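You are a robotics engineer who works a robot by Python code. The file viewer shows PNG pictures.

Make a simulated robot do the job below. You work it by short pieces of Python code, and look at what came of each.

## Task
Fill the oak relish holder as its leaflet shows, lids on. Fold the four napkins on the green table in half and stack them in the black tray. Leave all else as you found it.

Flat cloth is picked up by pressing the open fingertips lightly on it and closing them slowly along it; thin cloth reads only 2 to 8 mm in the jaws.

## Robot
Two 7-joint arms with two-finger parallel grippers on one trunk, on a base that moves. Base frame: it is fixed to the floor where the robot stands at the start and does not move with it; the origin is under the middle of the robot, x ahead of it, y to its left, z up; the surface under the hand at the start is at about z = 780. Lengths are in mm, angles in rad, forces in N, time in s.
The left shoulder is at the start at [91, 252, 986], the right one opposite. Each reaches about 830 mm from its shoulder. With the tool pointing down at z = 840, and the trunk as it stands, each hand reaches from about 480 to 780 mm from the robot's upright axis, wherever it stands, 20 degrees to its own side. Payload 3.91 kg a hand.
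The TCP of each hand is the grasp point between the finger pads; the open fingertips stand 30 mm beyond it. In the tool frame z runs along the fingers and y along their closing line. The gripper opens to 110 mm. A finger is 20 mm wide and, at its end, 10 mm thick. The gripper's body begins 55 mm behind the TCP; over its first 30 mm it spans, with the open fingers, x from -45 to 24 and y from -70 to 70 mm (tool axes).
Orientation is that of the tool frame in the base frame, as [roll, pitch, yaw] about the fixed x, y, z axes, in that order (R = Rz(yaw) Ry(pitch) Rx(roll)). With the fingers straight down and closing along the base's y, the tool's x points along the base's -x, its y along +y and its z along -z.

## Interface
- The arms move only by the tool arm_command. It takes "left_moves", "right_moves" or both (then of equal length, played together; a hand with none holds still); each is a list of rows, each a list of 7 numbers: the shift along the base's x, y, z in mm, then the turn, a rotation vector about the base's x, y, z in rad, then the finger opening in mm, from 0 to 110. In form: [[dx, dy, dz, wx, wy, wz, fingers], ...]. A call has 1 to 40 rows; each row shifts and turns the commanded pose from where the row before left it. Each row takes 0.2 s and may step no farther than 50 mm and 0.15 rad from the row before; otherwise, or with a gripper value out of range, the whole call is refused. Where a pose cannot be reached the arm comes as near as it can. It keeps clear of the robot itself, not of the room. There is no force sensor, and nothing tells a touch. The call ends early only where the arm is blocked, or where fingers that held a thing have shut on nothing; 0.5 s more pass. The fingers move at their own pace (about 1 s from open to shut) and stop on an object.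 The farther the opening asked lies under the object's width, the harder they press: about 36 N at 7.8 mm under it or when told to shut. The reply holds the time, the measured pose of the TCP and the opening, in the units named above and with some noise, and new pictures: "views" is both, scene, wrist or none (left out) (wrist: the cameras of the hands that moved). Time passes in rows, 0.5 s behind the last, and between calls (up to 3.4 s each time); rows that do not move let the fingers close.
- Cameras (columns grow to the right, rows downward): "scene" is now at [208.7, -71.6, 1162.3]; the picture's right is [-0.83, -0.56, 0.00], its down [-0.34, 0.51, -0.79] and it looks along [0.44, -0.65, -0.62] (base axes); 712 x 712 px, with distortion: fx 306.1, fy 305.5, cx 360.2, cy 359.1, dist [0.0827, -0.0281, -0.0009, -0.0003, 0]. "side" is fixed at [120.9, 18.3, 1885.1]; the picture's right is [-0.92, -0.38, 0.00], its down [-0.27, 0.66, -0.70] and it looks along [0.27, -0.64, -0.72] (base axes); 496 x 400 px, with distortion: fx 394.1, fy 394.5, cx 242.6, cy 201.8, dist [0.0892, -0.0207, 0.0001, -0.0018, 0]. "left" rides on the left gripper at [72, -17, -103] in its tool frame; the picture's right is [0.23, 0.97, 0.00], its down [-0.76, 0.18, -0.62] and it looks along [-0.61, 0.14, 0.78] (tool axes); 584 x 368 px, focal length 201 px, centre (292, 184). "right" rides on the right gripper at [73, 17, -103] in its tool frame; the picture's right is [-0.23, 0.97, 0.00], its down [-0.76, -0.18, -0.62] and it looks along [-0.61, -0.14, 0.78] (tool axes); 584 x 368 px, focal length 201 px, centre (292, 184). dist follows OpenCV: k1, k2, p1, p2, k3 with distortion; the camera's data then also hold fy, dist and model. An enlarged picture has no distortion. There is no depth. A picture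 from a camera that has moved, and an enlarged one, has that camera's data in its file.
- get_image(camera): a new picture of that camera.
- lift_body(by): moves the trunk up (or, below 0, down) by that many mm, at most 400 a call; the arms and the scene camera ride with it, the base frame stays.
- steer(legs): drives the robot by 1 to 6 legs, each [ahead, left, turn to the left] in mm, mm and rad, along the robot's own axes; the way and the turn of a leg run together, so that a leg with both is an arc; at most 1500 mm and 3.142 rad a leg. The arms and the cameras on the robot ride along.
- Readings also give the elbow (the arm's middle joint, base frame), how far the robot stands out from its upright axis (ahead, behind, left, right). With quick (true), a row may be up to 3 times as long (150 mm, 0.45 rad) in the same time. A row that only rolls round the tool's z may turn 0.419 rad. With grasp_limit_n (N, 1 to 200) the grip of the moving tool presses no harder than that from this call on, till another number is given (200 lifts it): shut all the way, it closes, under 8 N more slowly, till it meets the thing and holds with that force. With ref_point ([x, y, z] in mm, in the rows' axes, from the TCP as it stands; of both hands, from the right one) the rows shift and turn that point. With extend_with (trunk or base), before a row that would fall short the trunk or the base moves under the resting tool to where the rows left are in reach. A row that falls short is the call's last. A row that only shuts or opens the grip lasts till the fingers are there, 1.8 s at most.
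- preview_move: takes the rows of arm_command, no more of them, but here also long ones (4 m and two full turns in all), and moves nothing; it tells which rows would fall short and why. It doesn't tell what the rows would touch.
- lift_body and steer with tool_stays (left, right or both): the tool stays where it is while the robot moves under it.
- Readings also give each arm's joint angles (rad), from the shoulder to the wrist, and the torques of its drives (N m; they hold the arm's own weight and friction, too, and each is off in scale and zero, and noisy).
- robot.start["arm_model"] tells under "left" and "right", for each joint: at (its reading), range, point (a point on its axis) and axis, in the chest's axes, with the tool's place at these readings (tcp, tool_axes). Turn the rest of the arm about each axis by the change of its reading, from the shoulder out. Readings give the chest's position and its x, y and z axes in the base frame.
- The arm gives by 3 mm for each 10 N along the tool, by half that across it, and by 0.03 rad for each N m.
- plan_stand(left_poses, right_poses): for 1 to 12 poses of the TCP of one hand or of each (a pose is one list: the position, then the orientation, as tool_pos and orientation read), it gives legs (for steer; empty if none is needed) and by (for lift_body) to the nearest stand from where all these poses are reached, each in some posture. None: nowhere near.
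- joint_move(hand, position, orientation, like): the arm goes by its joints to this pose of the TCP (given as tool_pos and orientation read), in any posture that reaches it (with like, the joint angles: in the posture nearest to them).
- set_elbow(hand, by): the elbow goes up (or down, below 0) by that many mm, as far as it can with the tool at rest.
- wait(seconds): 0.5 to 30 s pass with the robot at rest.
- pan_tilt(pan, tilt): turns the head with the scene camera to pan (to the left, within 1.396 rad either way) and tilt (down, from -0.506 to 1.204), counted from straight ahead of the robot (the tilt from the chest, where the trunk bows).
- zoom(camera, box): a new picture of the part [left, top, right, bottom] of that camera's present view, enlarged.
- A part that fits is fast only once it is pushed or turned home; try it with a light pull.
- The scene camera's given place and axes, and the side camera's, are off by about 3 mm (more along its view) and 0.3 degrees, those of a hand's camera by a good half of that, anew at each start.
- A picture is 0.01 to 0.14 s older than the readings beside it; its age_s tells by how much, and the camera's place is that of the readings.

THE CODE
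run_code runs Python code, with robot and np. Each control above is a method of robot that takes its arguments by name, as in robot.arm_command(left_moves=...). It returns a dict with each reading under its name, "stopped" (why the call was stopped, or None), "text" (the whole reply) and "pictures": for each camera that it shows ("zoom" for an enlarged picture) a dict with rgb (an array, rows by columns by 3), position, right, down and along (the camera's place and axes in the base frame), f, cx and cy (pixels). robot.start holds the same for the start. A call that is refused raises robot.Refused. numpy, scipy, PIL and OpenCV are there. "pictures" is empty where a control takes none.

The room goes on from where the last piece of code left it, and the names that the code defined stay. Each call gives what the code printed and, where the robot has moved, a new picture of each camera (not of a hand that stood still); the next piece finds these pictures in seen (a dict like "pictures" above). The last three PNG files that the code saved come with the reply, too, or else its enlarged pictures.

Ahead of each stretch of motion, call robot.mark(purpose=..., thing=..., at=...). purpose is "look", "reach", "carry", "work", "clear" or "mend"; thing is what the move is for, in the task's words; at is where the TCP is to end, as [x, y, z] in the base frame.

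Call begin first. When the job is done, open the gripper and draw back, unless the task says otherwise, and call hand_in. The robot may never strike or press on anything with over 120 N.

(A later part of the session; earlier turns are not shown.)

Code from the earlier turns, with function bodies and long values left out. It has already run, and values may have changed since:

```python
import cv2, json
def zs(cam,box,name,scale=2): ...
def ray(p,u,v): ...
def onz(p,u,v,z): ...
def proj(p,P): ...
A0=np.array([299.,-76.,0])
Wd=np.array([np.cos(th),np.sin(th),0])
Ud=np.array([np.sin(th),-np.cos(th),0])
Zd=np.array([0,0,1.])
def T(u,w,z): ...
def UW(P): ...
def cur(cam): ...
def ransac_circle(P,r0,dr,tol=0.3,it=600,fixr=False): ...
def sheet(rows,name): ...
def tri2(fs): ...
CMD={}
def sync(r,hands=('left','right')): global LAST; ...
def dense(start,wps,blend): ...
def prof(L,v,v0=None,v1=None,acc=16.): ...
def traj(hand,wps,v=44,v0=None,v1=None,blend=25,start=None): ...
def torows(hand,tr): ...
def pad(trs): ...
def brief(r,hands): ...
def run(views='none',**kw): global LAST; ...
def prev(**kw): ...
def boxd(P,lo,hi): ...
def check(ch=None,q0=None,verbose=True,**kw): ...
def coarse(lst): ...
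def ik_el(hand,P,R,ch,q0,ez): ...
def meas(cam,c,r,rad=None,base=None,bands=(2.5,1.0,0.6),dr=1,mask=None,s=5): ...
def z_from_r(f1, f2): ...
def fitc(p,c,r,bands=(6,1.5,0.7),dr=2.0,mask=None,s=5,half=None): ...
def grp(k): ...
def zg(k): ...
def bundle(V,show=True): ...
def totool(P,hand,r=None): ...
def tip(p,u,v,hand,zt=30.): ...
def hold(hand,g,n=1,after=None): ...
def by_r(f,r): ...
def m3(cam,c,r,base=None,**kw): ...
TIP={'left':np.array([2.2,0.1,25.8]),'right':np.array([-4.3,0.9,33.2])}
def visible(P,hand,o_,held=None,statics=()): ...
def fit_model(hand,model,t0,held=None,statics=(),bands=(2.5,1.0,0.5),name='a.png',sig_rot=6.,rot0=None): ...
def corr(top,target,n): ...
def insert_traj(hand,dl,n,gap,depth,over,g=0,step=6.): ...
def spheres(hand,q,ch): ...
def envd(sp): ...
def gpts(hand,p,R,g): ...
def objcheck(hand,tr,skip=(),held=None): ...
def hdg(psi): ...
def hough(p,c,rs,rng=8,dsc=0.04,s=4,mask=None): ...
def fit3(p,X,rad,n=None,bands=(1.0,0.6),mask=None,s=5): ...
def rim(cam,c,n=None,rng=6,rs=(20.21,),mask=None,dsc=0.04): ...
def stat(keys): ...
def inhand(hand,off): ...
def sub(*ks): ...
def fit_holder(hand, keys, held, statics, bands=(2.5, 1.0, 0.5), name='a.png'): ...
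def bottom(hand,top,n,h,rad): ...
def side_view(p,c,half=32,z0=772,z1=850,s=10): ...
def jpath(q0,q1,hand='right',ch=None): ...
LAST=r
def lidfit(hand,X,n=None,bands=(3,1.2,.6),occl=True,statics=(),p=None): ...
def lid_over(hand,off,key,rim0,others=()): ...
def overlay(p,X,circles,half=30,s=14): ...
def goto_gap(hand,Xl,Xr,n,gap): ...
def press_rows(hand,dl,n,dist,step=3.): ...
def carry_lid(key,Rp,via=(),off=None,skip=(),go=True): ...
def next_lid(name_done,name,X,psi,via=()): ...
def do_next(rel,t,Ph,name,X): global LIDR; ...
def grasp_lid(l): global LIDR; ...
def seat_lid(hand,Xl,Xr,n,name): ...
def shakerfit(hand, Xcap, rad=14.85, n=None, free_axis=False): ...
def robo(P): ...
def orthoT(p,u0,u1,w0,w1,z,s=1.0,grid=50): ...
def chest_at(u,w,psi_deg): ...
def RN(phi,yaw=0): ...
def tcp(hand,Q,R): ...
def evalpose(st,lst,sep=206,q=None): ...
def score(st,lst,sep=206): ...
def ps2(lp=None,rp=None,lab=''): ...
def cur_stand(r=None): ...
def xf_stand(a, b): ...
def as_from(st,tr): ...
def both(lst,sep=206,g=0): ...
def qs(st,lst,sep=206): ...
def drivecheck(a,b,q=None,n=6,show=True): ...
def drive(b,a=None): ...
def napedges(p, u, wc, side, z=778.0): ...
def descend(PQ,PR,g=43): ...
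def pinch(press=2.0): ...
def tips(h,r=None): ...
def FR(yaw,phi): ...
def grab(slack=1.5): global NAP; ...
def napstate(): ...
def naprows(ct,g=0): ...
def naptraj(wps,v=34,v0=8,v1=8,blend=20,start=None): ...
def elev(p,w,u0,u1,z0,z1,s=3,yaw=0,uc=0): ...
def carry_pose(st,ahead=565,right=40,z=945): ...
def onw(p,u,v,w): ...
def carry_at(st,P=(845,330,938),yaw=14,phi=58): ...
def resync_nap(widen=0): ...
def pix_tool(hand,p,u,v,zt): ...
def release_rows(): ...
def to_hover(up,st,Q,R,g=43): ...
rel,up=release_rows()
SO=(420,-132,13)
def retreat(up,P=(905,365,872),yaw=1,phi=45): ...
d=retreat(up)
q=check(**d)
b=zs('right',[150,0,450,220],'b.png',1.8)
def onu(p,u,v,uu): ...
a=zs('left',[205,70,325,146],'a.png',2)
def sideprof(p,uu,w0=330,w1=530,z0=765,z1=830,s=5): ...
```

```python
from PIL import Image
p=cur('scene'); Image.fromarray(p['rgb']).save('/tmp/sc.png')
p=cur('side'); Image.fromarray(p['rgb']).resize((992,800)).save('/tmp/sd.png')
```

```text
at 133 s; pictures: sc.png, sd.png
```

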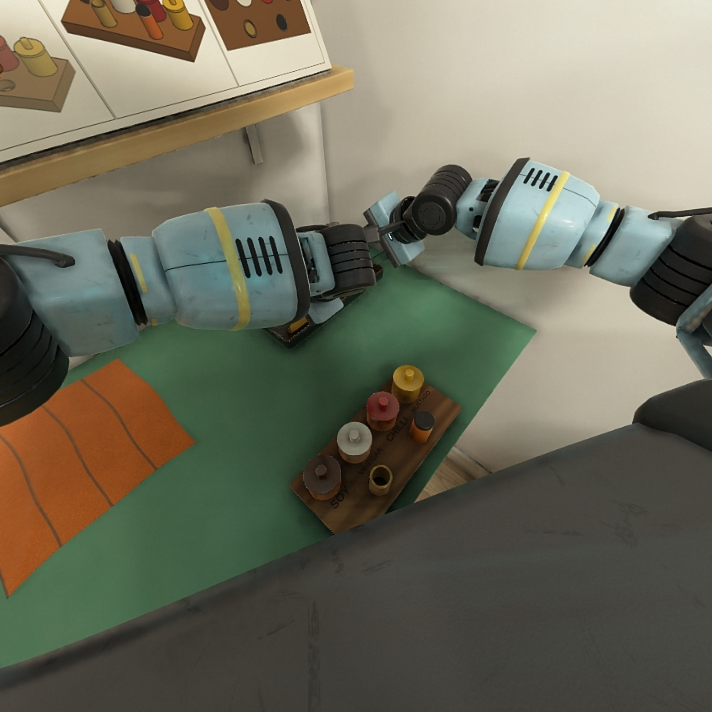

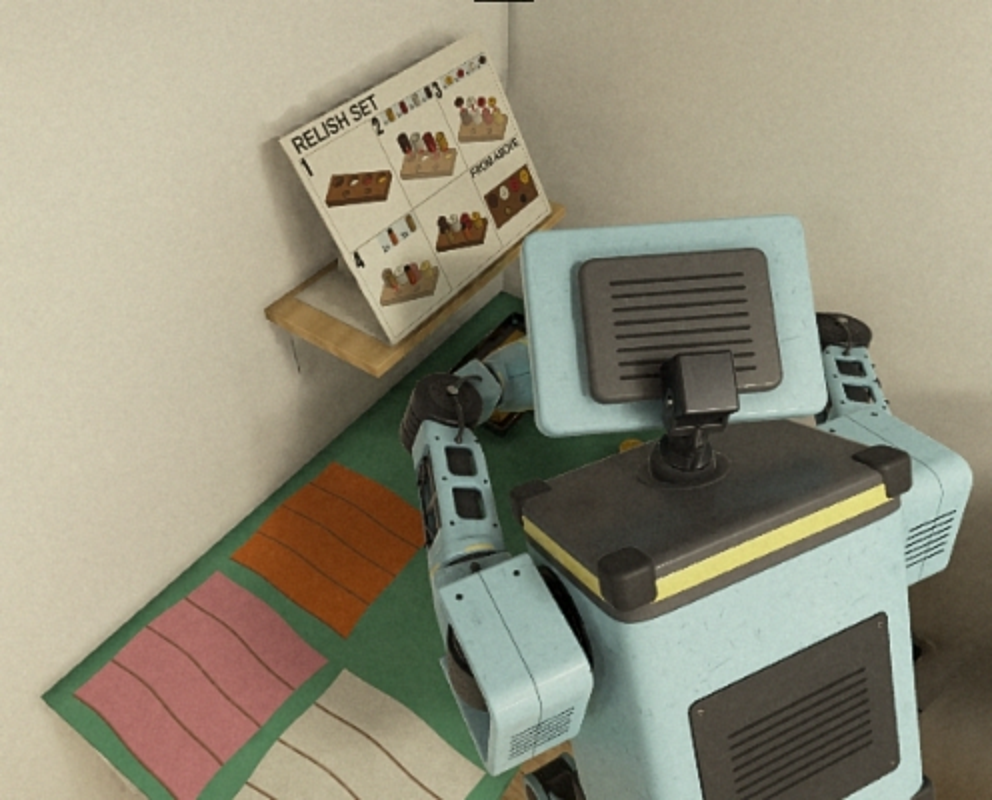

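```python
for h in('left','right'):
    p=cur(h); Image.fromarray(p['rgb']).resize((1168,736),Image.LANCZOS).save(f'/tmp/{h}.png')
print(TIP, NAP)
```

```text
{'left': array([ 2.2,  0.1, 25.8]), 'right': array([-4.3,  0.9, 33.2])} {'c': array([ 360.19, -526.77,  780.94]), 'F': array([[ 1.  ,  0.05,  0.  ],
       [-0.05,  1.  ,  0.  ],
       [ 0.  ,  0.  ,  1.  ]]), 'off': {'left': array([ 22.75, 105.2 ,   0.96]), 'right': array([ -22.75, -105.2 ,   -0.96])}, 'R': {'left': array([[ 0.21,  0.98,  0.  ],
       [ 0.98, -0.21,  0.  ],
       [ 0.  ,  0.  , -1.  ]]), 'right': array([[ 0.18,  0.98,  0.  ],
       [ 0.98, -0.18,  0.  ],
       [ 0.  ,  0.  , -1.  ]])}}
at 133 s; pictures: left.png, right.png
```

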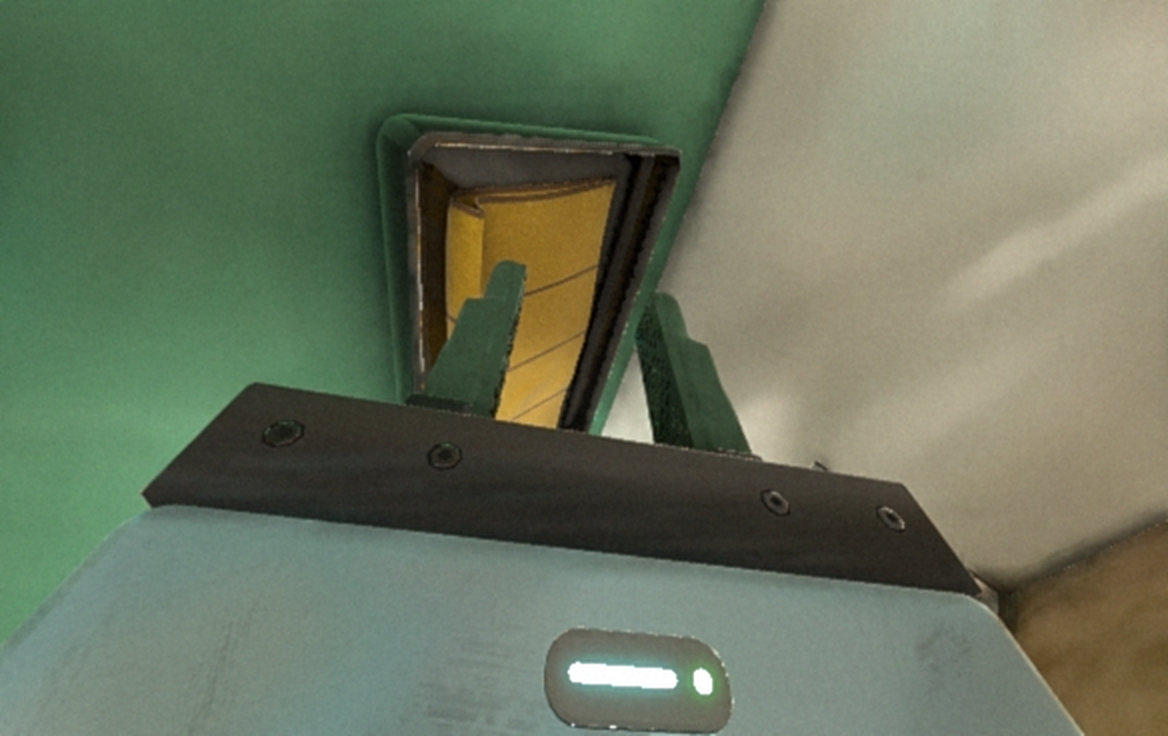

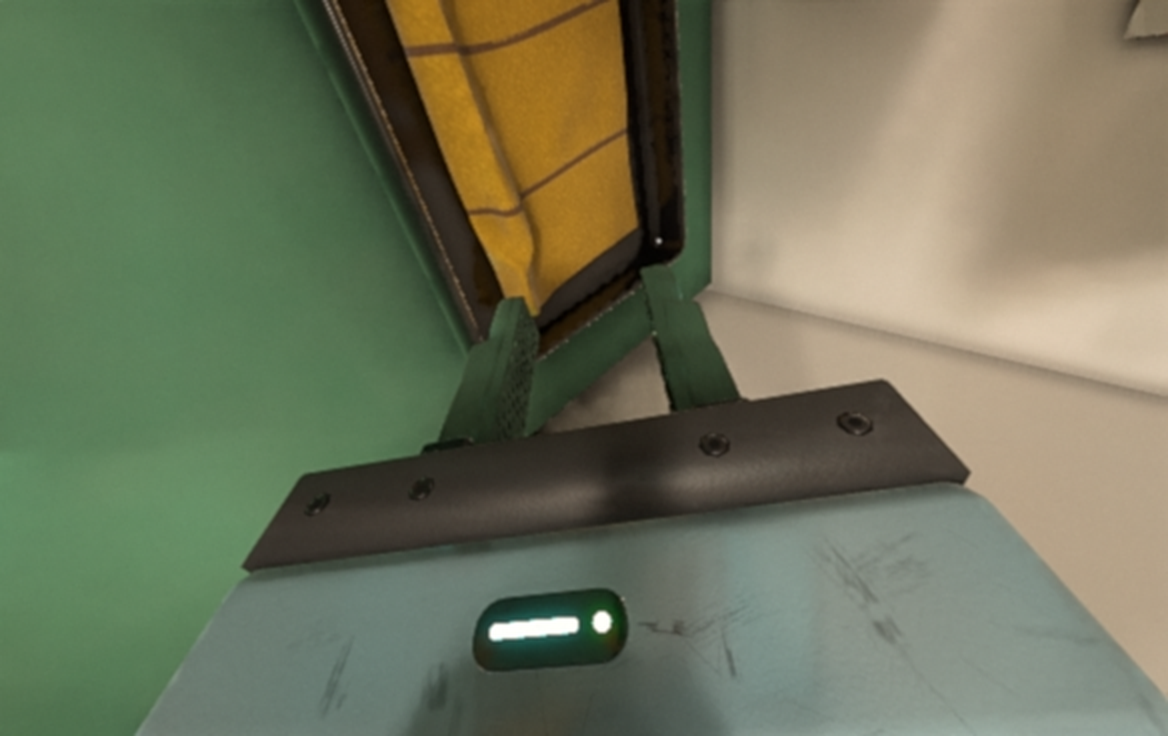

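```python
zl=zs('left',[195,50,345,150],'/tmp/zl.png',2)
zr=zs('right',[215,80,365,180],'/tmp/zr.png',2)
Image.fromarray(np.vstack([sideprof(zl,790),sideprof(zr,1048)])).save('/tmp/prof.png')
print(UW(zl['position']),UW(zr['position']),zl['rgb'].shape)
```

```text
[726.13 264.83 952.4 ] [935.32 278.75 977.3 ] (368, 584, 3)
at 133 s; pictures: zl.png, zr.png, prof.png
```

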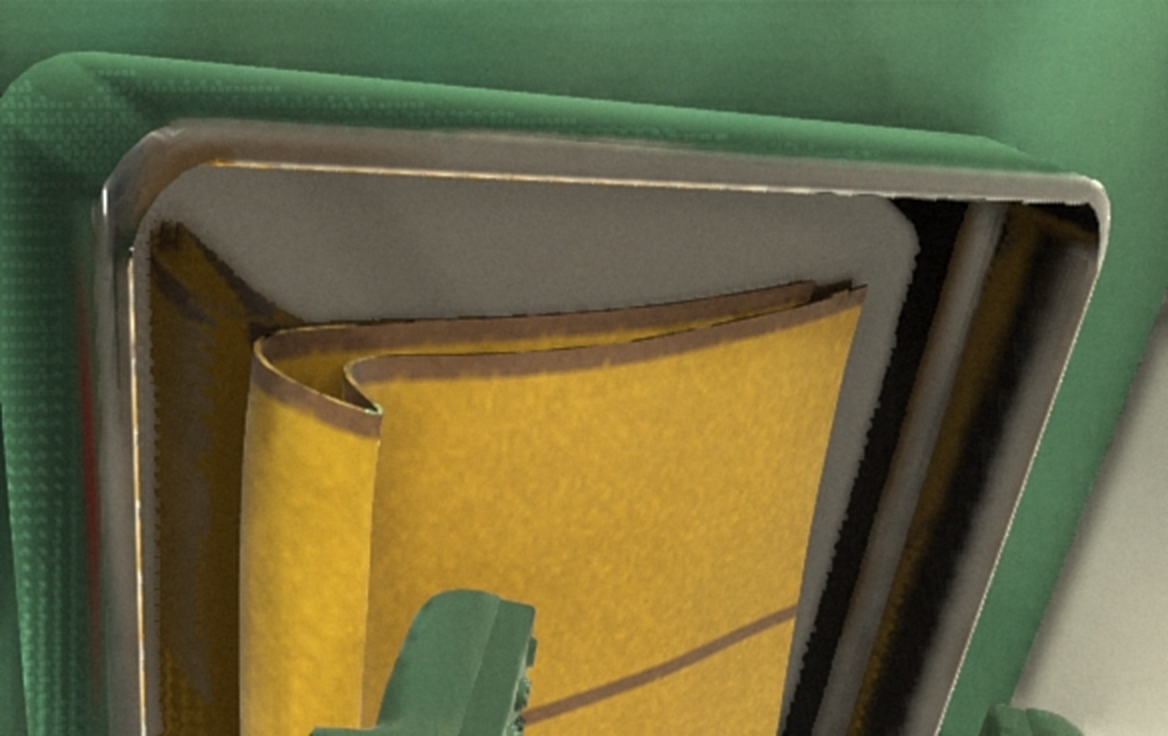

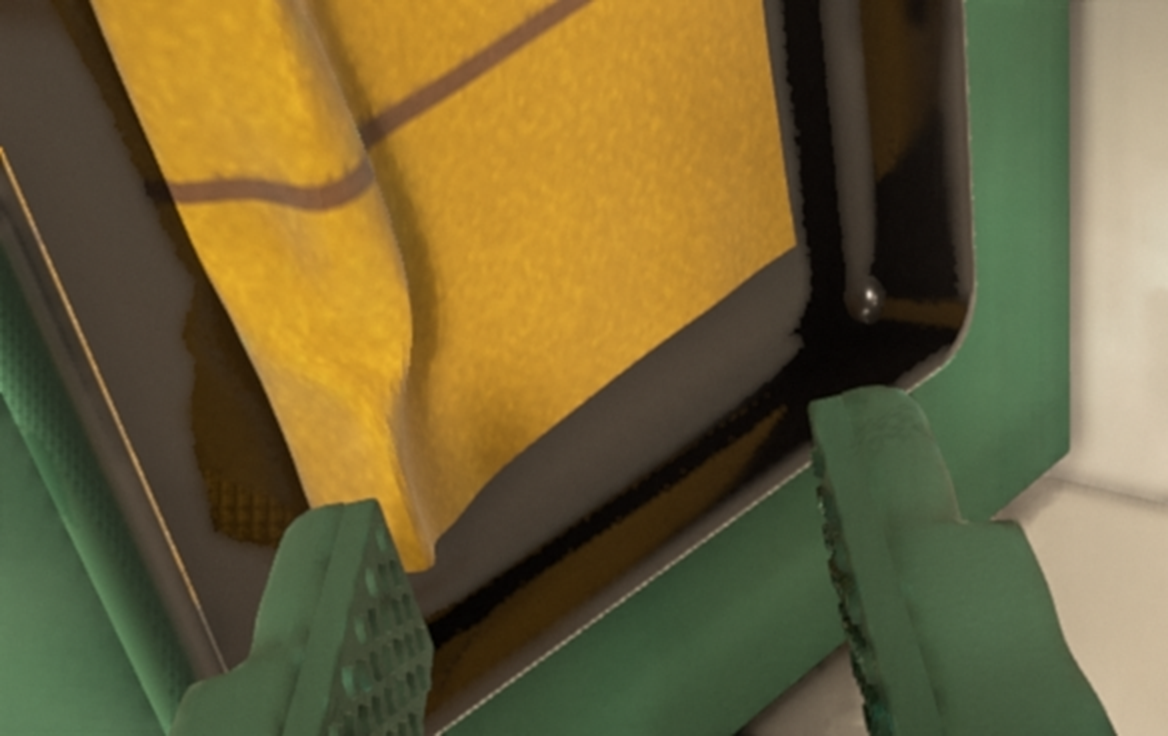

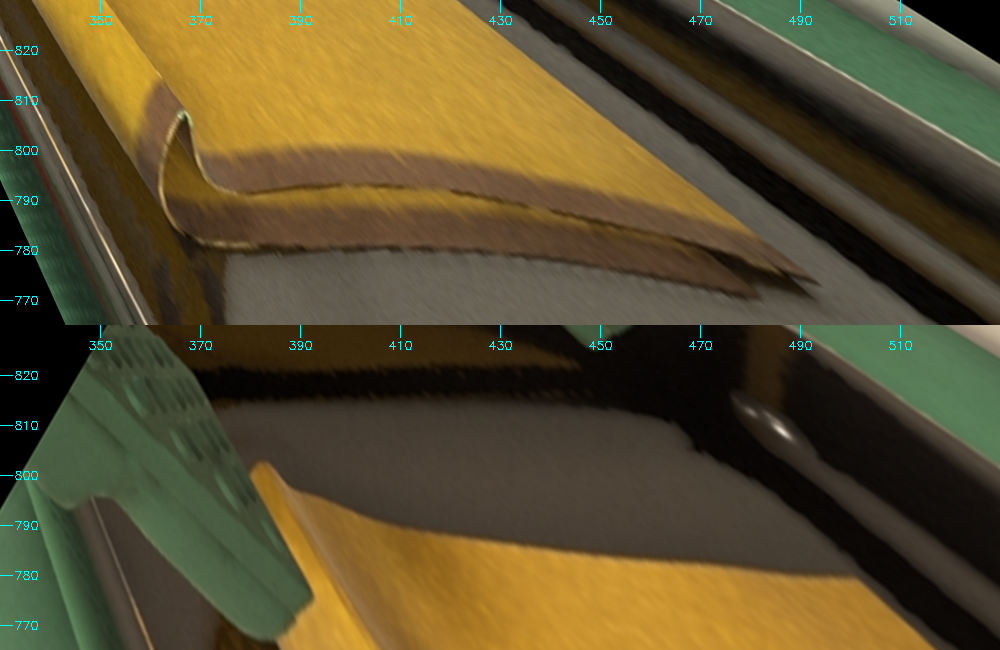

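```python
for nm,z_,pts in (('L crest',zl,[(380,410),(375,500),(368,620),(360,730)]),('L heel',zl,[(255,350),(243,500),(247,730)]),('R crest',zr,[(432,565),(410,470),(410,340),(395,220),(365,130),(305,0)]),('R heel',zr,[(310,505),(245,335),(175,192),(92,0)])):
    for z in ((800,806) if 'crest' in nm else (788,792)):
        print(nm,z,[UW(onz(z_,(x/2),(y/2),z))[:2].round(0).tolist() for x,y in pts])
print('floor far L',[UW(onz(zl,x/2,y/2,781))[:2].round(0).tolist() for x,y in [(915,250),(845,500),(790,720)]],'free',[UW(onz(zl,x/2,y/2,784))[:2].round(0).tolist() for x,y in [(866,288),(815,283),(820,500),(778,720)]])
print('floor far R',[UW(onz(zr,x/2,y/2,781))[:2].round(0).tolist() for x,y in [(808,290),(778,20)]],'free',[UW(onz(zr,x/2,y/2,784))[:2].round(0).tolist() for x,y in [(795,245),(765,10)]])
print('rim near L',[UW(onz(zl,x/2,y/2,803))[:2].round(0).tolist() for x,y in [(105,200),(133,260),(143,720)]])
print('rim near R',[UW(onz(zr,x/2,y/2,803))[:2].round(0).tolist() for x,y in [(5,150),(220,660)]])
```

```text
L crest 800 [[793.0, 373.0], [805.0, 373.0], [821.0, 373.0], [838.0, 372.0]]
L crest 806 [[790.0, 368.0], [801.0, 368.0], [817.0, 368.0], [834.0, 368.0]]
L heel 788 [[790.0, 363.0], [808.0, 361.0], [842.0, 362.0]]
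L heel 792 [[788.0, 360.0], [806.0, 359.0], [839.0, 360.0]]
R crest 800 [[1050.0, 385.0], [1034.0, 386.0], [1016.0, 393.0], [999.0, 397.0], [987.0, 396.0], [970.0, 393.0]]
R crest 806 [[1046.0, 381.0], [1030.0, 383.0], [1013.0, 389.0], [997.0, 393.0], [985.0, 392.0], [969.0, 389.0]]
R heel 788 [[1036.0, 375.0], [1008.0, 374.0], [987.0, 372.0], [963.0, 371.0]]
R heel 792 [[1034.0, 373.0], [1007.0, 372.0], [986.0, 370.0], [963.0, 369.0]]
floor far L [[782.0, 495.0], [827.0, 494.0], [877.0, 495.0]] free [[787.0, 480.0], [786.0, 467.0], [825.0, 482.0], [873.0, 487.0]]
floor far R [[1058.0, 502.0], [1006.0, 503.0]] free [[1046.0, 496.0], [1003.0, 496.0]]
rim near L [[769.0, 338.0], [775.0, 340.0], [827.0, 339.0]]
rim near R [[972.0, 347.0], [1041.0, 345.0]]
at 133 s; pictures: none, as the robot has not moved
```

```python
def W2(hand,u,lst,yaw=0): return [(tcp(hand,T(u,w,z),RN(p,yaw)),RN(p,yaw),g) for w,z,p,g in lst]
print({h:UW(tips(h)).round(0) for h in('left','right')})
SL=[(392,835,38,0),(400,803,31,0),(388,795,26,0),(372,791.5,19,0),(364,788.5,14,0)]
SR_=[(408,835,38,0),(416,802,31,0),(400,794,26,0),(382,790,19,0),(372,787,14,0)]
def sync_traj(wp,v=30,v0=8,v1=6,blend=12,acc=10.,start=None):
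    # both hands reach their k-th waypoints about together
    Ls={h:dense((start or CMD)[h],wp[h],blend) for h in wp}; L=max(x[1] for x in Ls.values()); ss=prof(L,v,v0,v1,acc=acc)/L
    return {h:[Ls[h][0](min(s,1)*Ls[h][1]) for s in ss] for h in wp}
d=sync_traj({'left':W2('left',828,SL),'right':W2('right',1008,SR_)},v=22,v1=5,acc=6.)
for h in d:
    print(h,[(UW(p+R@TIP[h]).round(0).tolist(),round(g)) for p,R,g in d[h]])
check(**d); prev(**d)
for h in d:
    Pn=gpts(h,*d[h][-1]); U=np.array([UW(x) for x in Pn]); print(h,'min w below rim',U[U[:,2]<808][:,1].min(), 'min z',U[:,2].min())
```

```text
{'left': array([798., 367., 872.]), 'right': array([1014.,  364.,  872.])}
left [([801.0, 370.0, 868.0], 37), ([809.0, 376.0, 859.0], 27), ([819.0, 384.0, 846.0], 13), ([827.0, 392.0, 832.0], 0), ([828.0, 397.0, 816.0], 0), ([828.0, 397.0, 802.0], 0), ([828.0, 389.0, 796.0], 0), ([828.0, 381.0, 793.0], 0), ([828.0, 373.0, 792.0], 0), ([828.0, 368.0, 790.0], 0), ([828.0, 365.0, 789.0], 0), ([828.0, 364.0, 788.0], 0)]
right [([1012.0, 369.0, 867.0], 37), ([1011.0, 379.0, 858.0], 28), ([1010.0, 394.0, 847.0], 14), ([1008.0, 407.0, 833.0], 0), ([1008.0, 412.0, 817.0], 0), ([1008.0, 413.0, 802.0], 0), ([1008.0, 403.0, 796.0], 0), ([1008.0, 393.0, 792.0], 0), ([1008.0, 383.0, 790.0], 0), ([1008.0, 377.0, 789.0], 0), ([1008.0, 374.0, 787.0], 0), ([1008.0, 372.0, 787.0], 0)]
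clear {('left', 'shelf'): (44, 'fore', 0), ('left', 'leaf'): (57, 'fore', 0), ('left', 'table'): (49, 'body', 6), ('right', 'rwall'): (54, 'upper', 0), ('right', 'table'): (55, 'body', 5), 'arms': (21, 'body', 'cam', 4)} ikerr {'left': np.float64(0.1), 'right': np.float64(0.0)}
   left [ 1.89 -0.27 -1.54  0.61  1.14 -1.42 -0.13] elbow [ 534.  234. 1038.]
   right [ 1.91  0.3  -1.49  0.7   1.47 -1.21  1.44] elbow [ 936.   19. 1044.]
preview 12 rows: every row is in reach
left min w below rim 349.45860482524654 min z 786.0807810440033
right min w below rim 357.4586048252466 min z 784.5807810440032
at 133 s; pictures: scene, side
```

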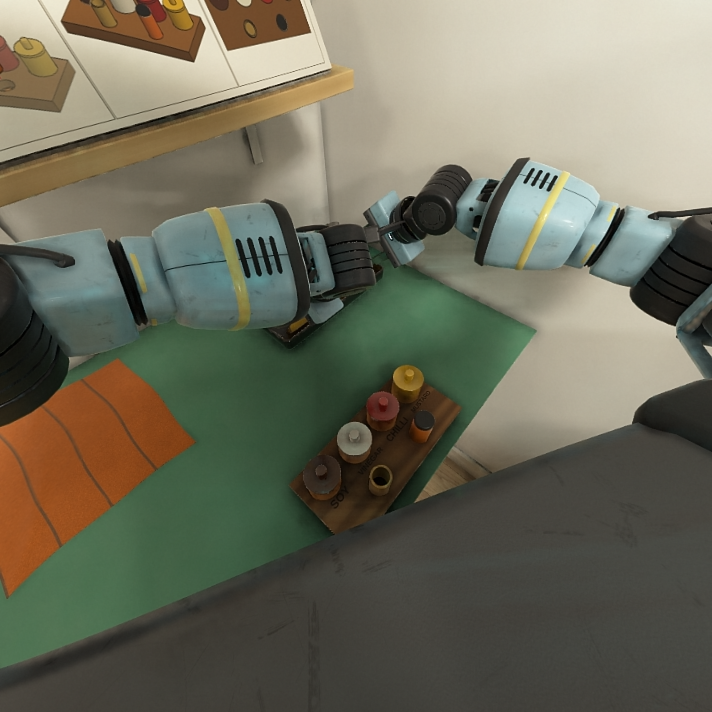

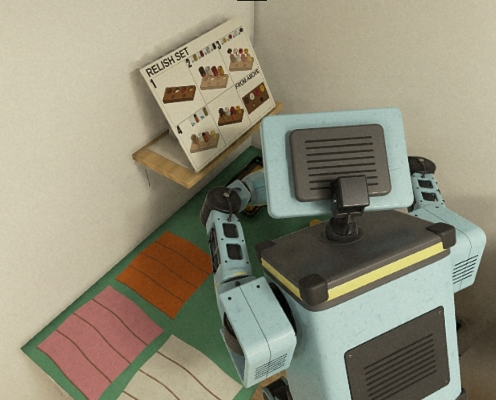

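```python
d=sync_traj({'left':W2('left',821,SL),'right':W2('right',1010,SR_)},v=22,v1=5,acc=6.)
robot.mark(purpose='work',thing='yellow napkin (smooth its fold flat)',at=d['right'][-1][0].tolist())
r=run(**d)
zl=zs('left',[170,40,410,220],'/tmp/zl.png',2)
zr=zs('right',[170,40,410,220],'/tmp/zr.png',2)
print({h:UW(tips(h)).round(1) for h in('left','right')})
```

```text
left t 135.6 [ 474.  -956.9  813.1] uw [824. 357.] err [-0.62 -0.71 -0.41] [ 2.  1. -4.] grip 0.0 elb [ 527.  244. 1046.] chestz 1111.1
   q [1.922, -0.236, -1.651, 0.67, 1.255, -1.393, -0.089] tau [28.96, 1.16, 4.55, 1.22, 0.01, 0.0, -0.06]
right t 135.6 [  441.3 -1136.5   819.5] uw [1006.  363.] err [-0.07 -0.78  0.5 ] [2. 1. 2.] grip 0.0 elb [ 933.   21. 1044.] chestz 1111.1
   q [1.906, 0.288, -1.485, 0.665, 1.477, -1.213, 1.412] tau [21.85, 0.42, 4.19, 0.88, -0.01, 0.15, 0.07]
{'left': array([821.8, 363.5, 788.1]), 'right': array([1010.7,  372.1,  787.5])}
at 136 s; pictures: scene, right, left, side, zl.png, zr.png
```

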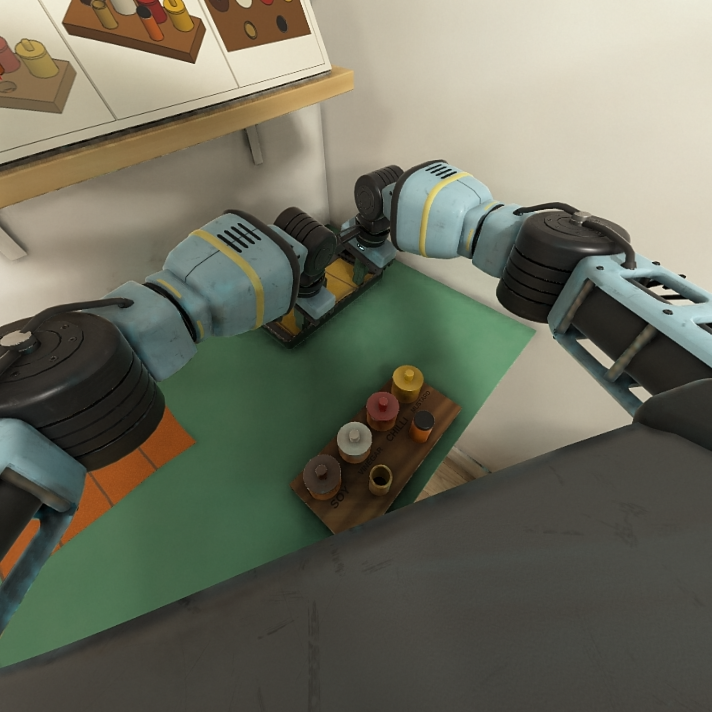

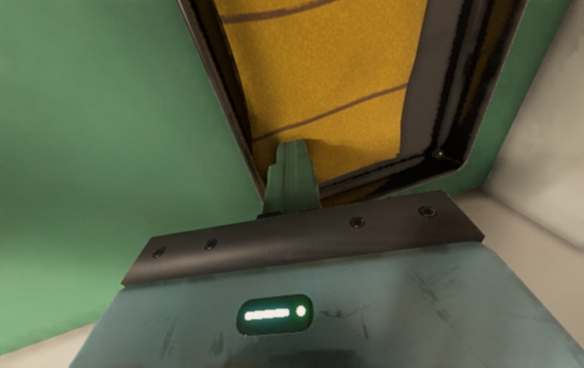

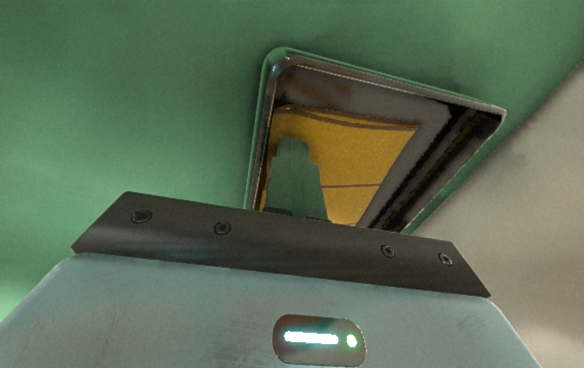

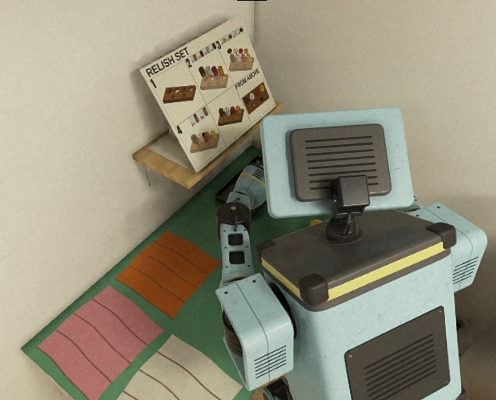

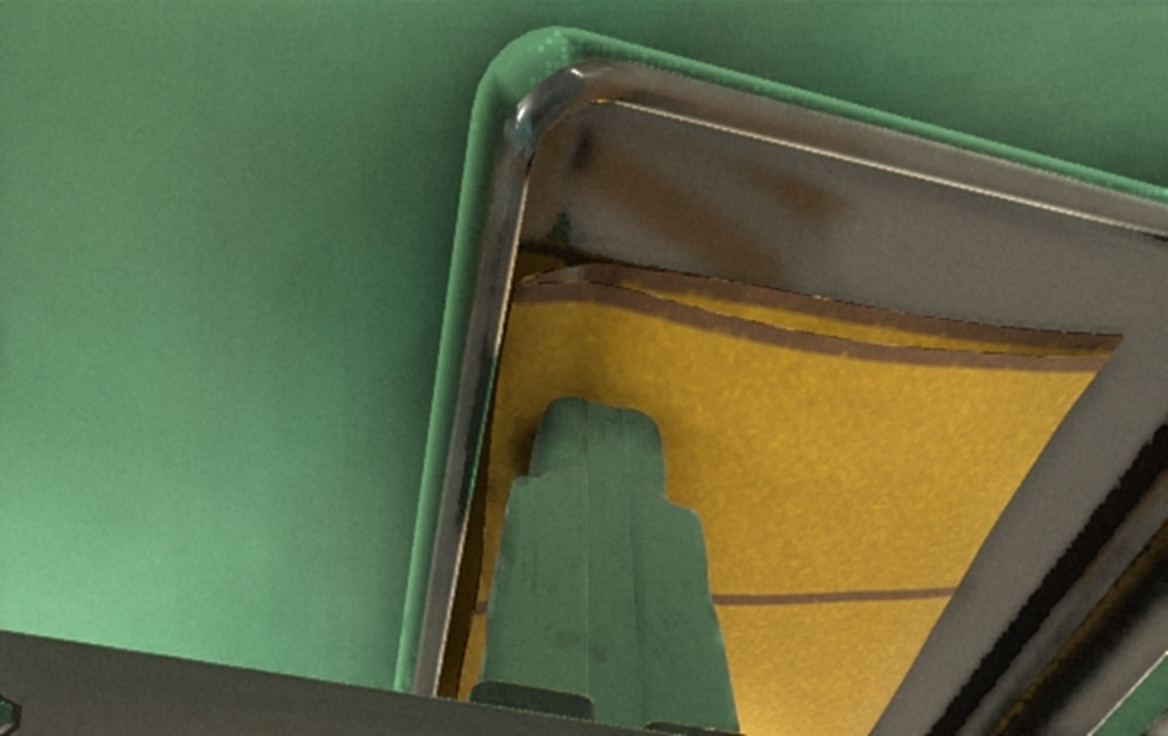

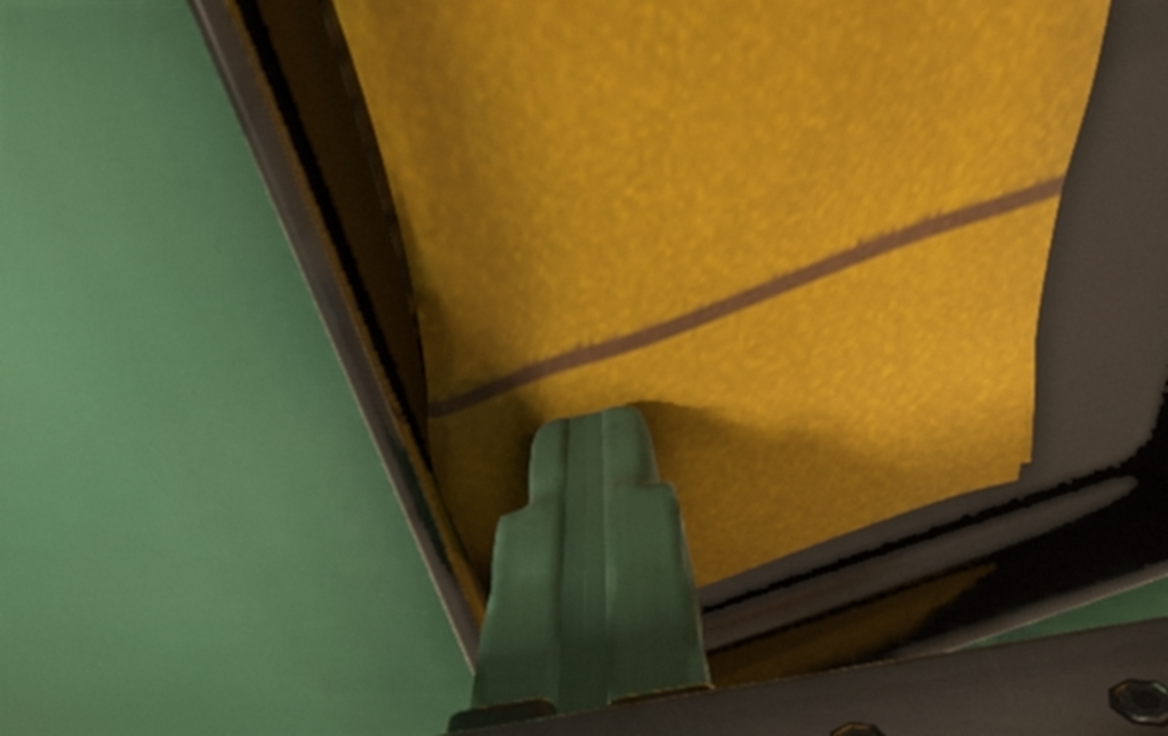

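```python
wp={'left':W2('left',821,[(366,800,16,0)])+W2('left',815,[(368,835,30,20)])+W2('left',798,[(365,872,45,43)]),
    'right':W2('right',1010,[(374,799,16,0)])+W2('right',1010,[(372,835,30,20)])+W2('right',1008,[(364,872,45,43)])}
d=sync_traj(wp,v=32,v0=8,v1=10)
q=check(**d); SO=(420,-132,13); drivecheck(cur_stand(),SO,q)
robot.mark(purpose='clear',thing='yellow napkin',at=d['right'][-1][0].tolist())
r=run(**d)
zl=zs('left',[170,40,410,220],'/tmp/zl.png',2)
zr=zs('right',[150,0,390,180],'/tmp/zr.png',2)
Image.fromarray(np.vstack([sideprof(zl,790),sideprof(zr,1048)])).save('/tmp/prof.png')
```

```text
clear {('left', 'shelf'): (44, 'fore', 7), ('left', 'leaf'): (61, 'fore', 7), ('left', 'table'): (65, 'body', 0), ('right', 'rwall'): (52, 'upper', 7), 'arms': (31, 'flange', 'cam', 0)} ikerr {'left': np.float64(0.0), 'right': np.float64(0.0)}
   left [ 2.07 -0.13 -1.8   1.22  0.89 -1.62  0.37] elbow [ 504.  273. 1089.]
   right [ 1.84  0.74 -1.39  1.42  1.24 -0.78  1.78] elbow [1019. -103. 1041.]
drive [14.97 48.99  0.3 ] [[454.0, -158.0, 27.0], [448.0, -152.0, 24.0], [441.0, -146.0, 22.0], [434.0, -141.0, 19.0], [427.0, -136.0, 16.0], [420.0, -132.0, 13.0]] {('left', 'shelf'): (29, 'fore'), ('left', 'leaf'): (53, 'fore'), ('right', 'shelf'): (40, 'wrist'), ('right', 'leaf'): (66, 'wrist'), ('right', 'rwall'): (62, 'upper')}
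left t 137.8 [ 468.6 -932.4  889.8] uw [801. 347.] err [-0.15 -1.01 -0.37] [ 2.  0. -4.] grip 43.1 elb [ 510.  269. 1108.] chestz 1110.6
   q [2.142, -0.152, -1.897, 1.218, 0.997, -1.56, 0.407] tau [26.78, 2.06, 6.42, -0.54, -0.24, -0.21, -0.08]
right t 137.8 [  418.8 -1129.3   894.5] uw [1004.  340.] err [-0.3  -0.44 -0.34] [-3. -3.  0.] grip 43.4 elb [1020. -103. 1045.] chestz 1110.6
   q [1.864, 0.742, -1.433, 1.424, 1.257, -0.754, 1.785] tau [19.54, 0.34, 8.59, 1.21, 0.01, 0.68, 0.0]
at 138 s; pictures: scene, right, left, side, zl.png, zr.png, prof.png
```

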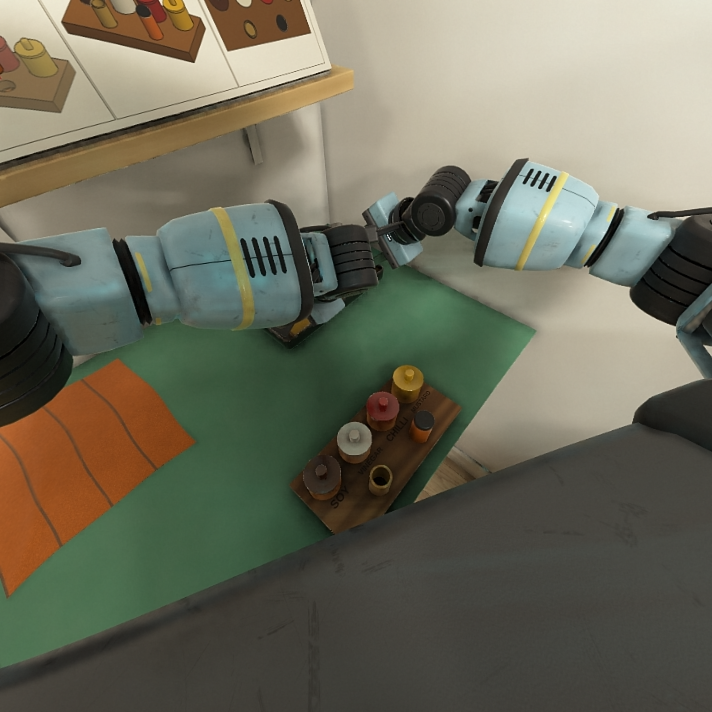

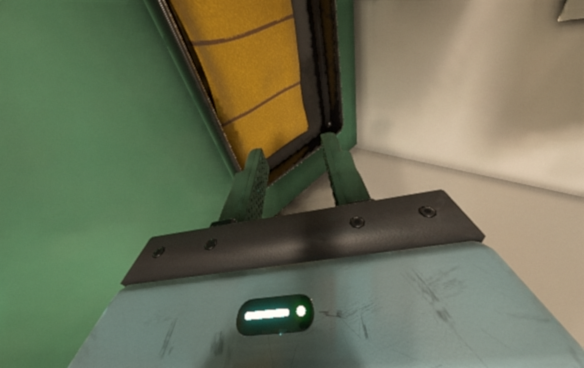

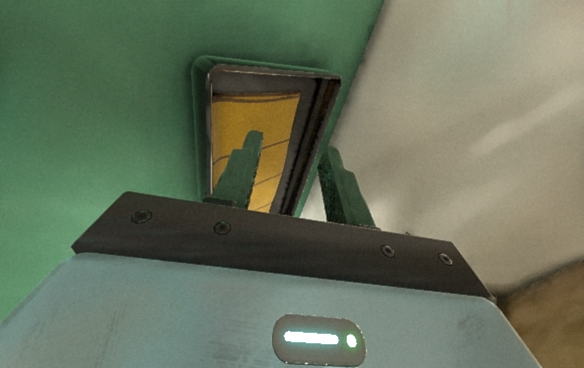

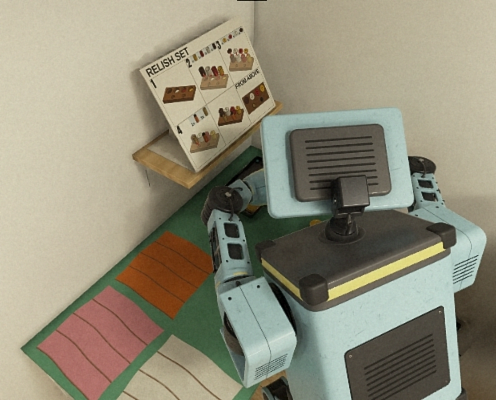

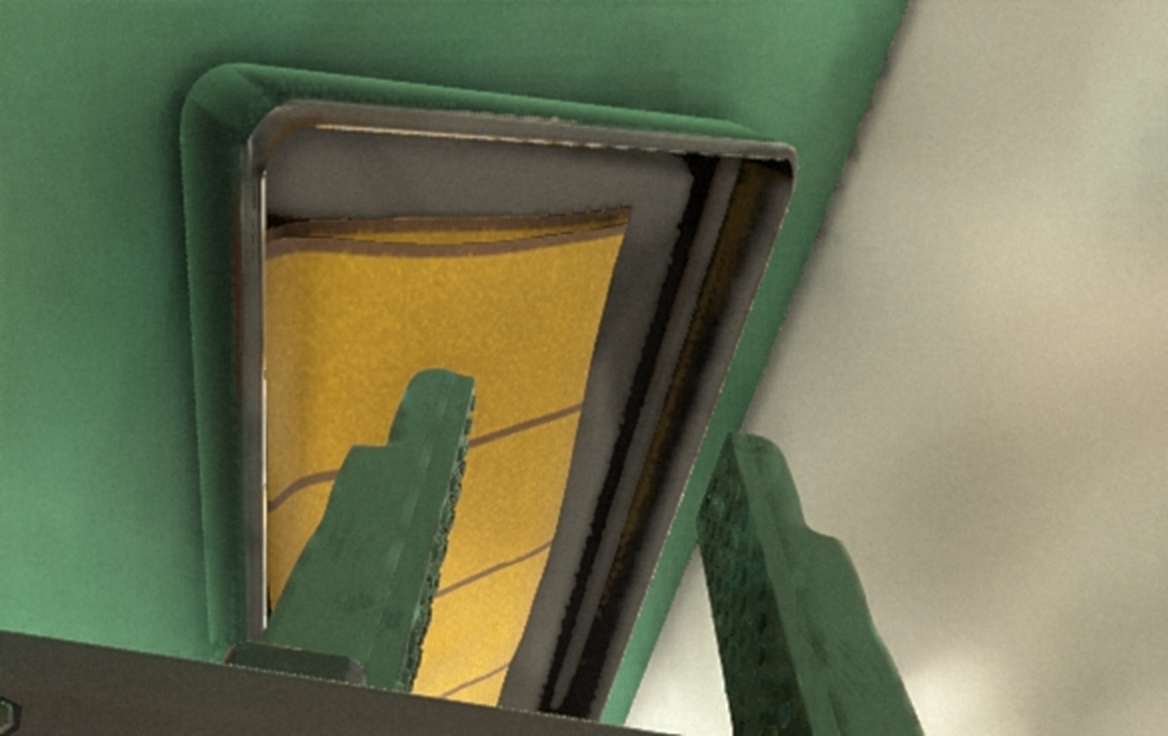

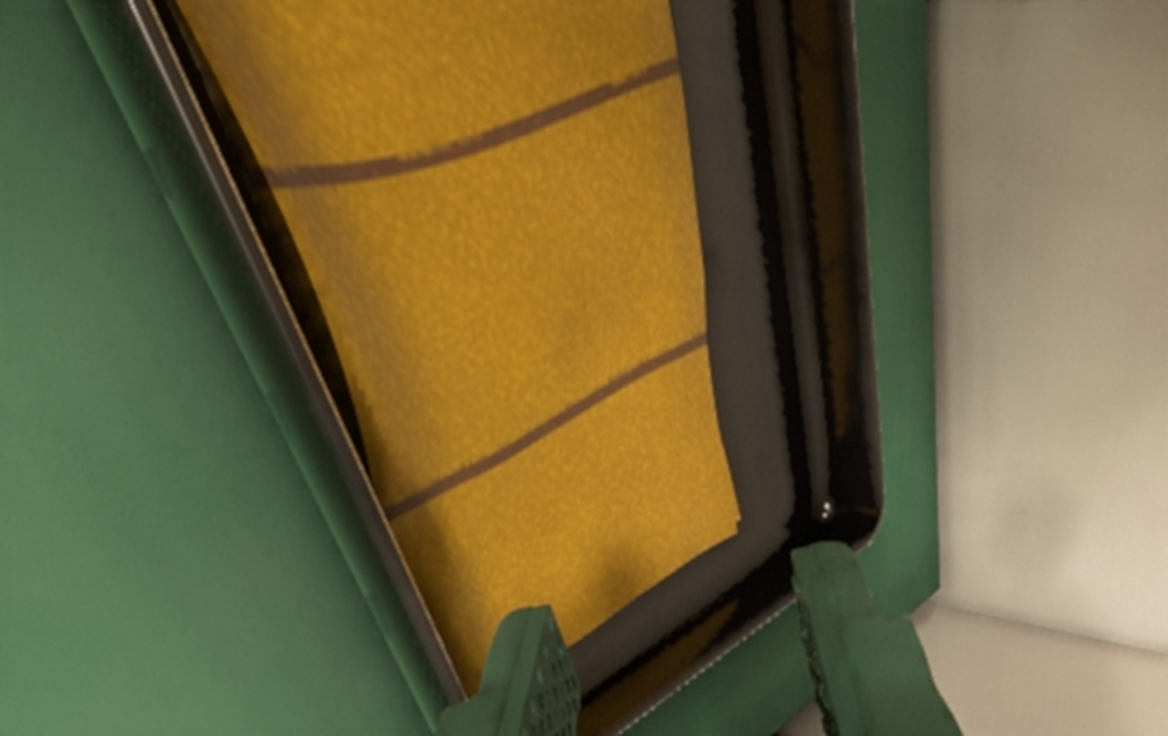

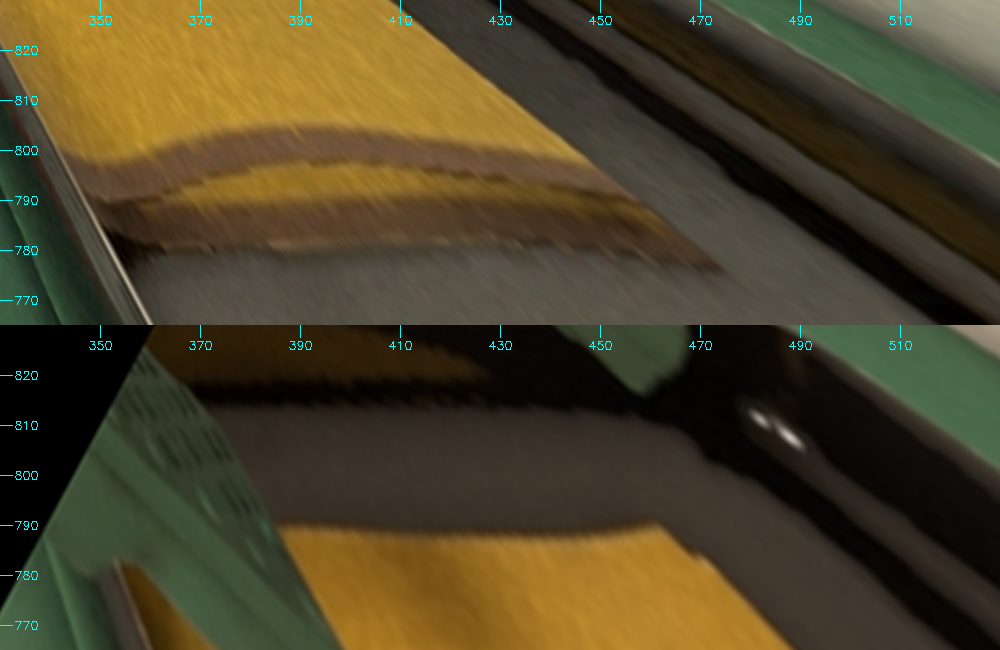

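```python
q={h:np.array(LAST[h+'_joint angles']) for h in('left','right')}
drivecheck(cur_stand(),SO,q)
# plan the rest from that stand before going
ch=chest_at(*SO); Rz,tt=xf_stand(cur_stand(),SO)
st0={h:[Rz@CMD[h][0]+tt,Rz@CMD[h][1],43] for h in CMD}
print({h:UW(st0[h][0]+st0[h][1]@TIP[h]).round(0) for h in st0})
wp={'left':W2('left',450,[(450,878,45,43)])+W2('left',322,[(445,862,36,43)]),'right':W2('right',660,[(480,878,45,43)])+W2('right',527,[(445,862,36,43)])}
d=sync_traj(wp,v=44,v0=10,v1=10,start=st0); qq=check(ch=ch,q0=q,**d)
wp={'left':W2('left',322,[(447,815,12,43),(447,779,0,43)]),'right':W2('right',527,[(447,815,12,43),(447,778,0,43)])}
d2=sync_traj(wp,v=30,v0=10,v1=4,start={h:d[h][-1] for h in d}); qq=check(ch=ch,q0=qq,**d2)
```

```text
drive [15.05 49.04  0.3 ] [[454.0, -158.0, 27.0], [448.0, -152.0, 24.0], [441.0, -146.0, 22.0], [434.0, -141.0, 19.0], [427.0, -136.0, 16.0], [420.0, -132.0, 13.0]] {('left', 'shelf'): (24, 'fore'), ('left', 'leaf'): (47, 'fore'), ('right', 'shelf'): (40, 'wrist'), ('right', 'leaf'): (66, 'wrist'), ('right', 'rwall'): (61, 'upper')}
{'left': array([587., 473., 872.]), 'right': array([788., 534., 872.])}
clear {('left', 'shelf'): (19, 'fore', 0), ('left', 'leaf'): (45, 'fore', 0), ('right', 'shelf'): (36, 'wrist', 0), ('right', 'leaf'): (63, 'wrist', 0), 'arms': (44, 'body', 'cam', 4)} ikerr {'left': np.float64(0.0), 'right': np.float64(0.0)}
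   left [ 2.33  0.78 -2.07  2.16  0.88 -1.28  0.22] elbow [  38.  287. 1147.]
   right [ 1.77  0.23 -1.37  1.72  0.69 -1.49  2.75] elbow [ 798.  178. 1002.]
clear {('left', 'table'): (64, 'body', 9), ('right', 'shelf'): (27, 'wrist', 3), ('right', 'leaf'): (55, 'wrist', 3), 'arms': (45, 'flange', 'cam', 9)} ikerr {'left': np.float64(0.0), 'right': np.float64(0.0)}
   left [ 2.15  0.67 -1.98  1.63  1.6  -1.2  -0.41] elbow [  72.  306. 1105.]
   right [ 1.77 -0.05 -1.3   0.96  1.14 -1.61  2.3 ] elbow [ 708.  199. 1002.]
at 138 s; pictures: none, as the robot has not moved
```

```python
robot.mark(purpose='reach',thing='orange napkin',at=tcp('right',T(527,445,862),RN(36)).tolist())
r=drive(SO)
print({h:UW(tips(h)).round(0) for h in CMD})
for h in CMD: CMD[h][2]=43
wp={'left':W2('left',450,[(450,874,45,43)])+W2('left',322,[(445,858,33,43)]),'right':W2('right',660,[(480,874,45,43)])+W2('right',527,[(445,858,33,43)])}
d=sync_traj(wp,v=44,v0=12,v1=10,blend=30,acc=14.); qq=check(**d); prev(**d)
```

```text
stand [ 417.1 -124.6   12.5] None
left t 139.0 [ 622.2 -751.6  889.2] uw [592. 459.] err [0. 0. 0.] [0. 0. 0.] grip 43.1 elb [ 338.  296. 1108.] chestz 1110.5
   q [2.142, -0.15, -1.895, 1.218, 0.997, -1.559, 0.407] tau [26.63, 1.29, 6.45, 0.14, -0.31, -0.1, -0.07]
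right t 139.0 [ 633.5 -953.4  894.4] uw [787. 512.] err [0. 0. 0.] [0. 0. 0.] grip 43.4 elb [ 936.   94. 1046.] chestz 1110.5
   q [1.866, 0.74, -1.433, 1.424, 1.253, -0.759, 1.791] tau [19.18, 2.65, 8.14, 0.78, -0.2, 0.58, 0.06]
{'left': array([585., 475., 871.]), 'right': array([784., 537., 872.])}
clear {('left', 'shelf'): (17, 'fore', 0), ('left', 'leaf'): (45, 'fore', 0), ('right', 'shelf'): (37, 'wrist', 0), ('right', 'leaf'): (63, 'wrist', 0), 'arms': (44, 'body', 'cam', 4)} ikerr {'left': np.float64(0.0), 'right': np.float64(0.0)}
   left [ 2.33  0.77 -2.05  2.14  0.94 -1.27  0.18] elbow [  37.  293. 1146.]
   right [ 1.79  0.23 -1.39  1.71  0.76 -1.5   2.75] elbow [ 797.  186. 1009.]
preview 9 rows: every row is in reach
at 139 s; pictures: scene, right, left, side
```

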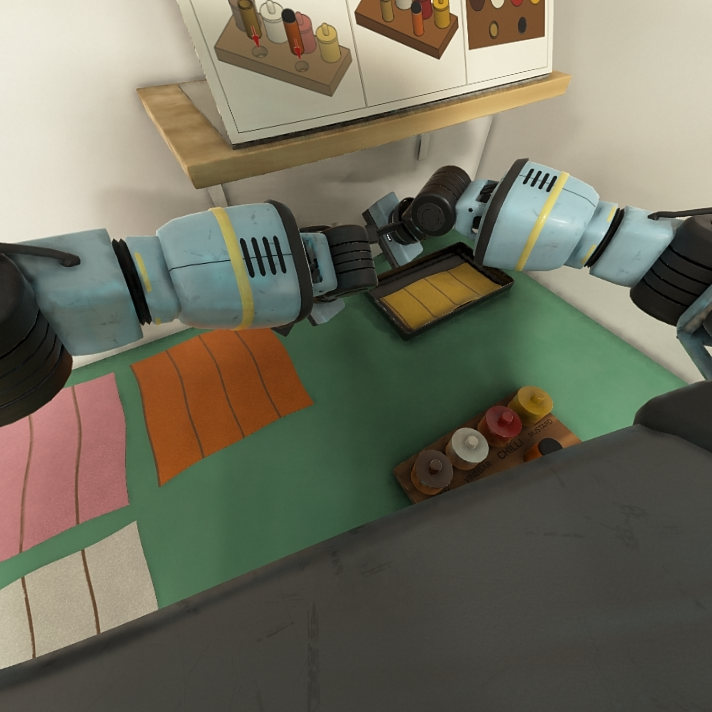

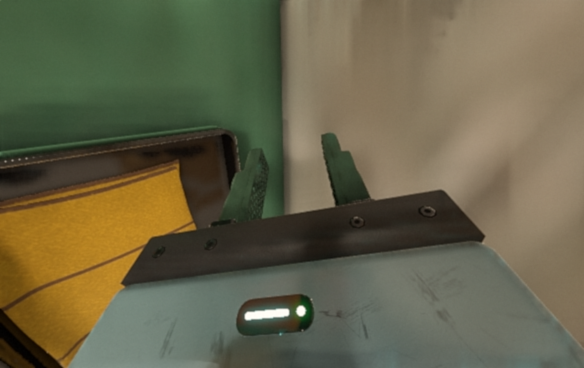

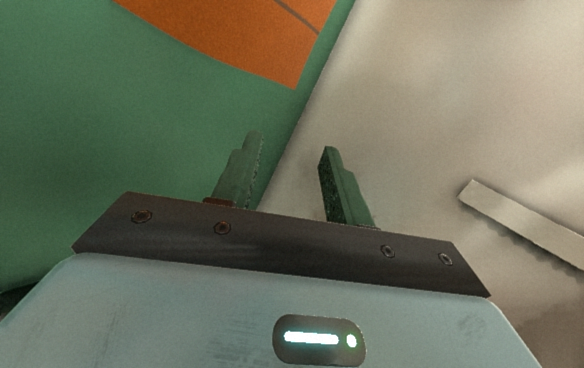

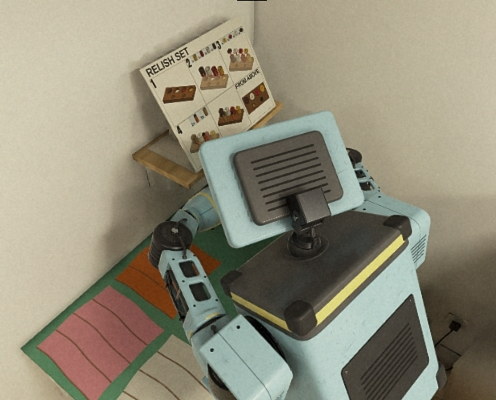

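```python
r=run(**d)
pl,pr_=cur('left'),cur('right')
Image.fromarray(np.hstack([orthoT(pl,270,450,300,600,778,2),orthoT(pr_,400,580,300,600,778,2)])).save('/tmp/o.png')
mL=napedges(pl,322,447,-1); mR=napedges(pr_,526,447,1)
```

```text
left t 141.2 [ 649.7 -485.7  880. ] uw [326. 429.] err [-1.92 -1.77  0.42] [ 1. -3.  3.] grip 43.1 elb [  40.  292. 1148.] chestz 1110.8
   q [2.327, 0.766, -2.058, 2.138, 0.934, -1.267, 0.194] tau [20.93, 1.33, 6.86, 0.6, -0.32, -0.1, -0.02]
right t 141.2 [ 603.  -679.   885.2] uw [525. 425.] err [-2.08 -2.05 -0.15] [ 2. -4. -5.] grip 43.4 elb [ 803.  188. 1026.] chestz 1110.8
   q [1.85, 0.244, -1.463, 1.709, 0.803, -1.45, 2.81] tau [17.46, -1.75, 8.11, 1.97, -0.64, 0.24, 0.04]
near 310.5 far 557.5 len 247.0 mid 434.0 edge u 298.75
near 320.25 far 571.25 len 251.0 mid 445.75 edge u 561.5
at 141 s; pictures: scene, right, left, side, o.png
```

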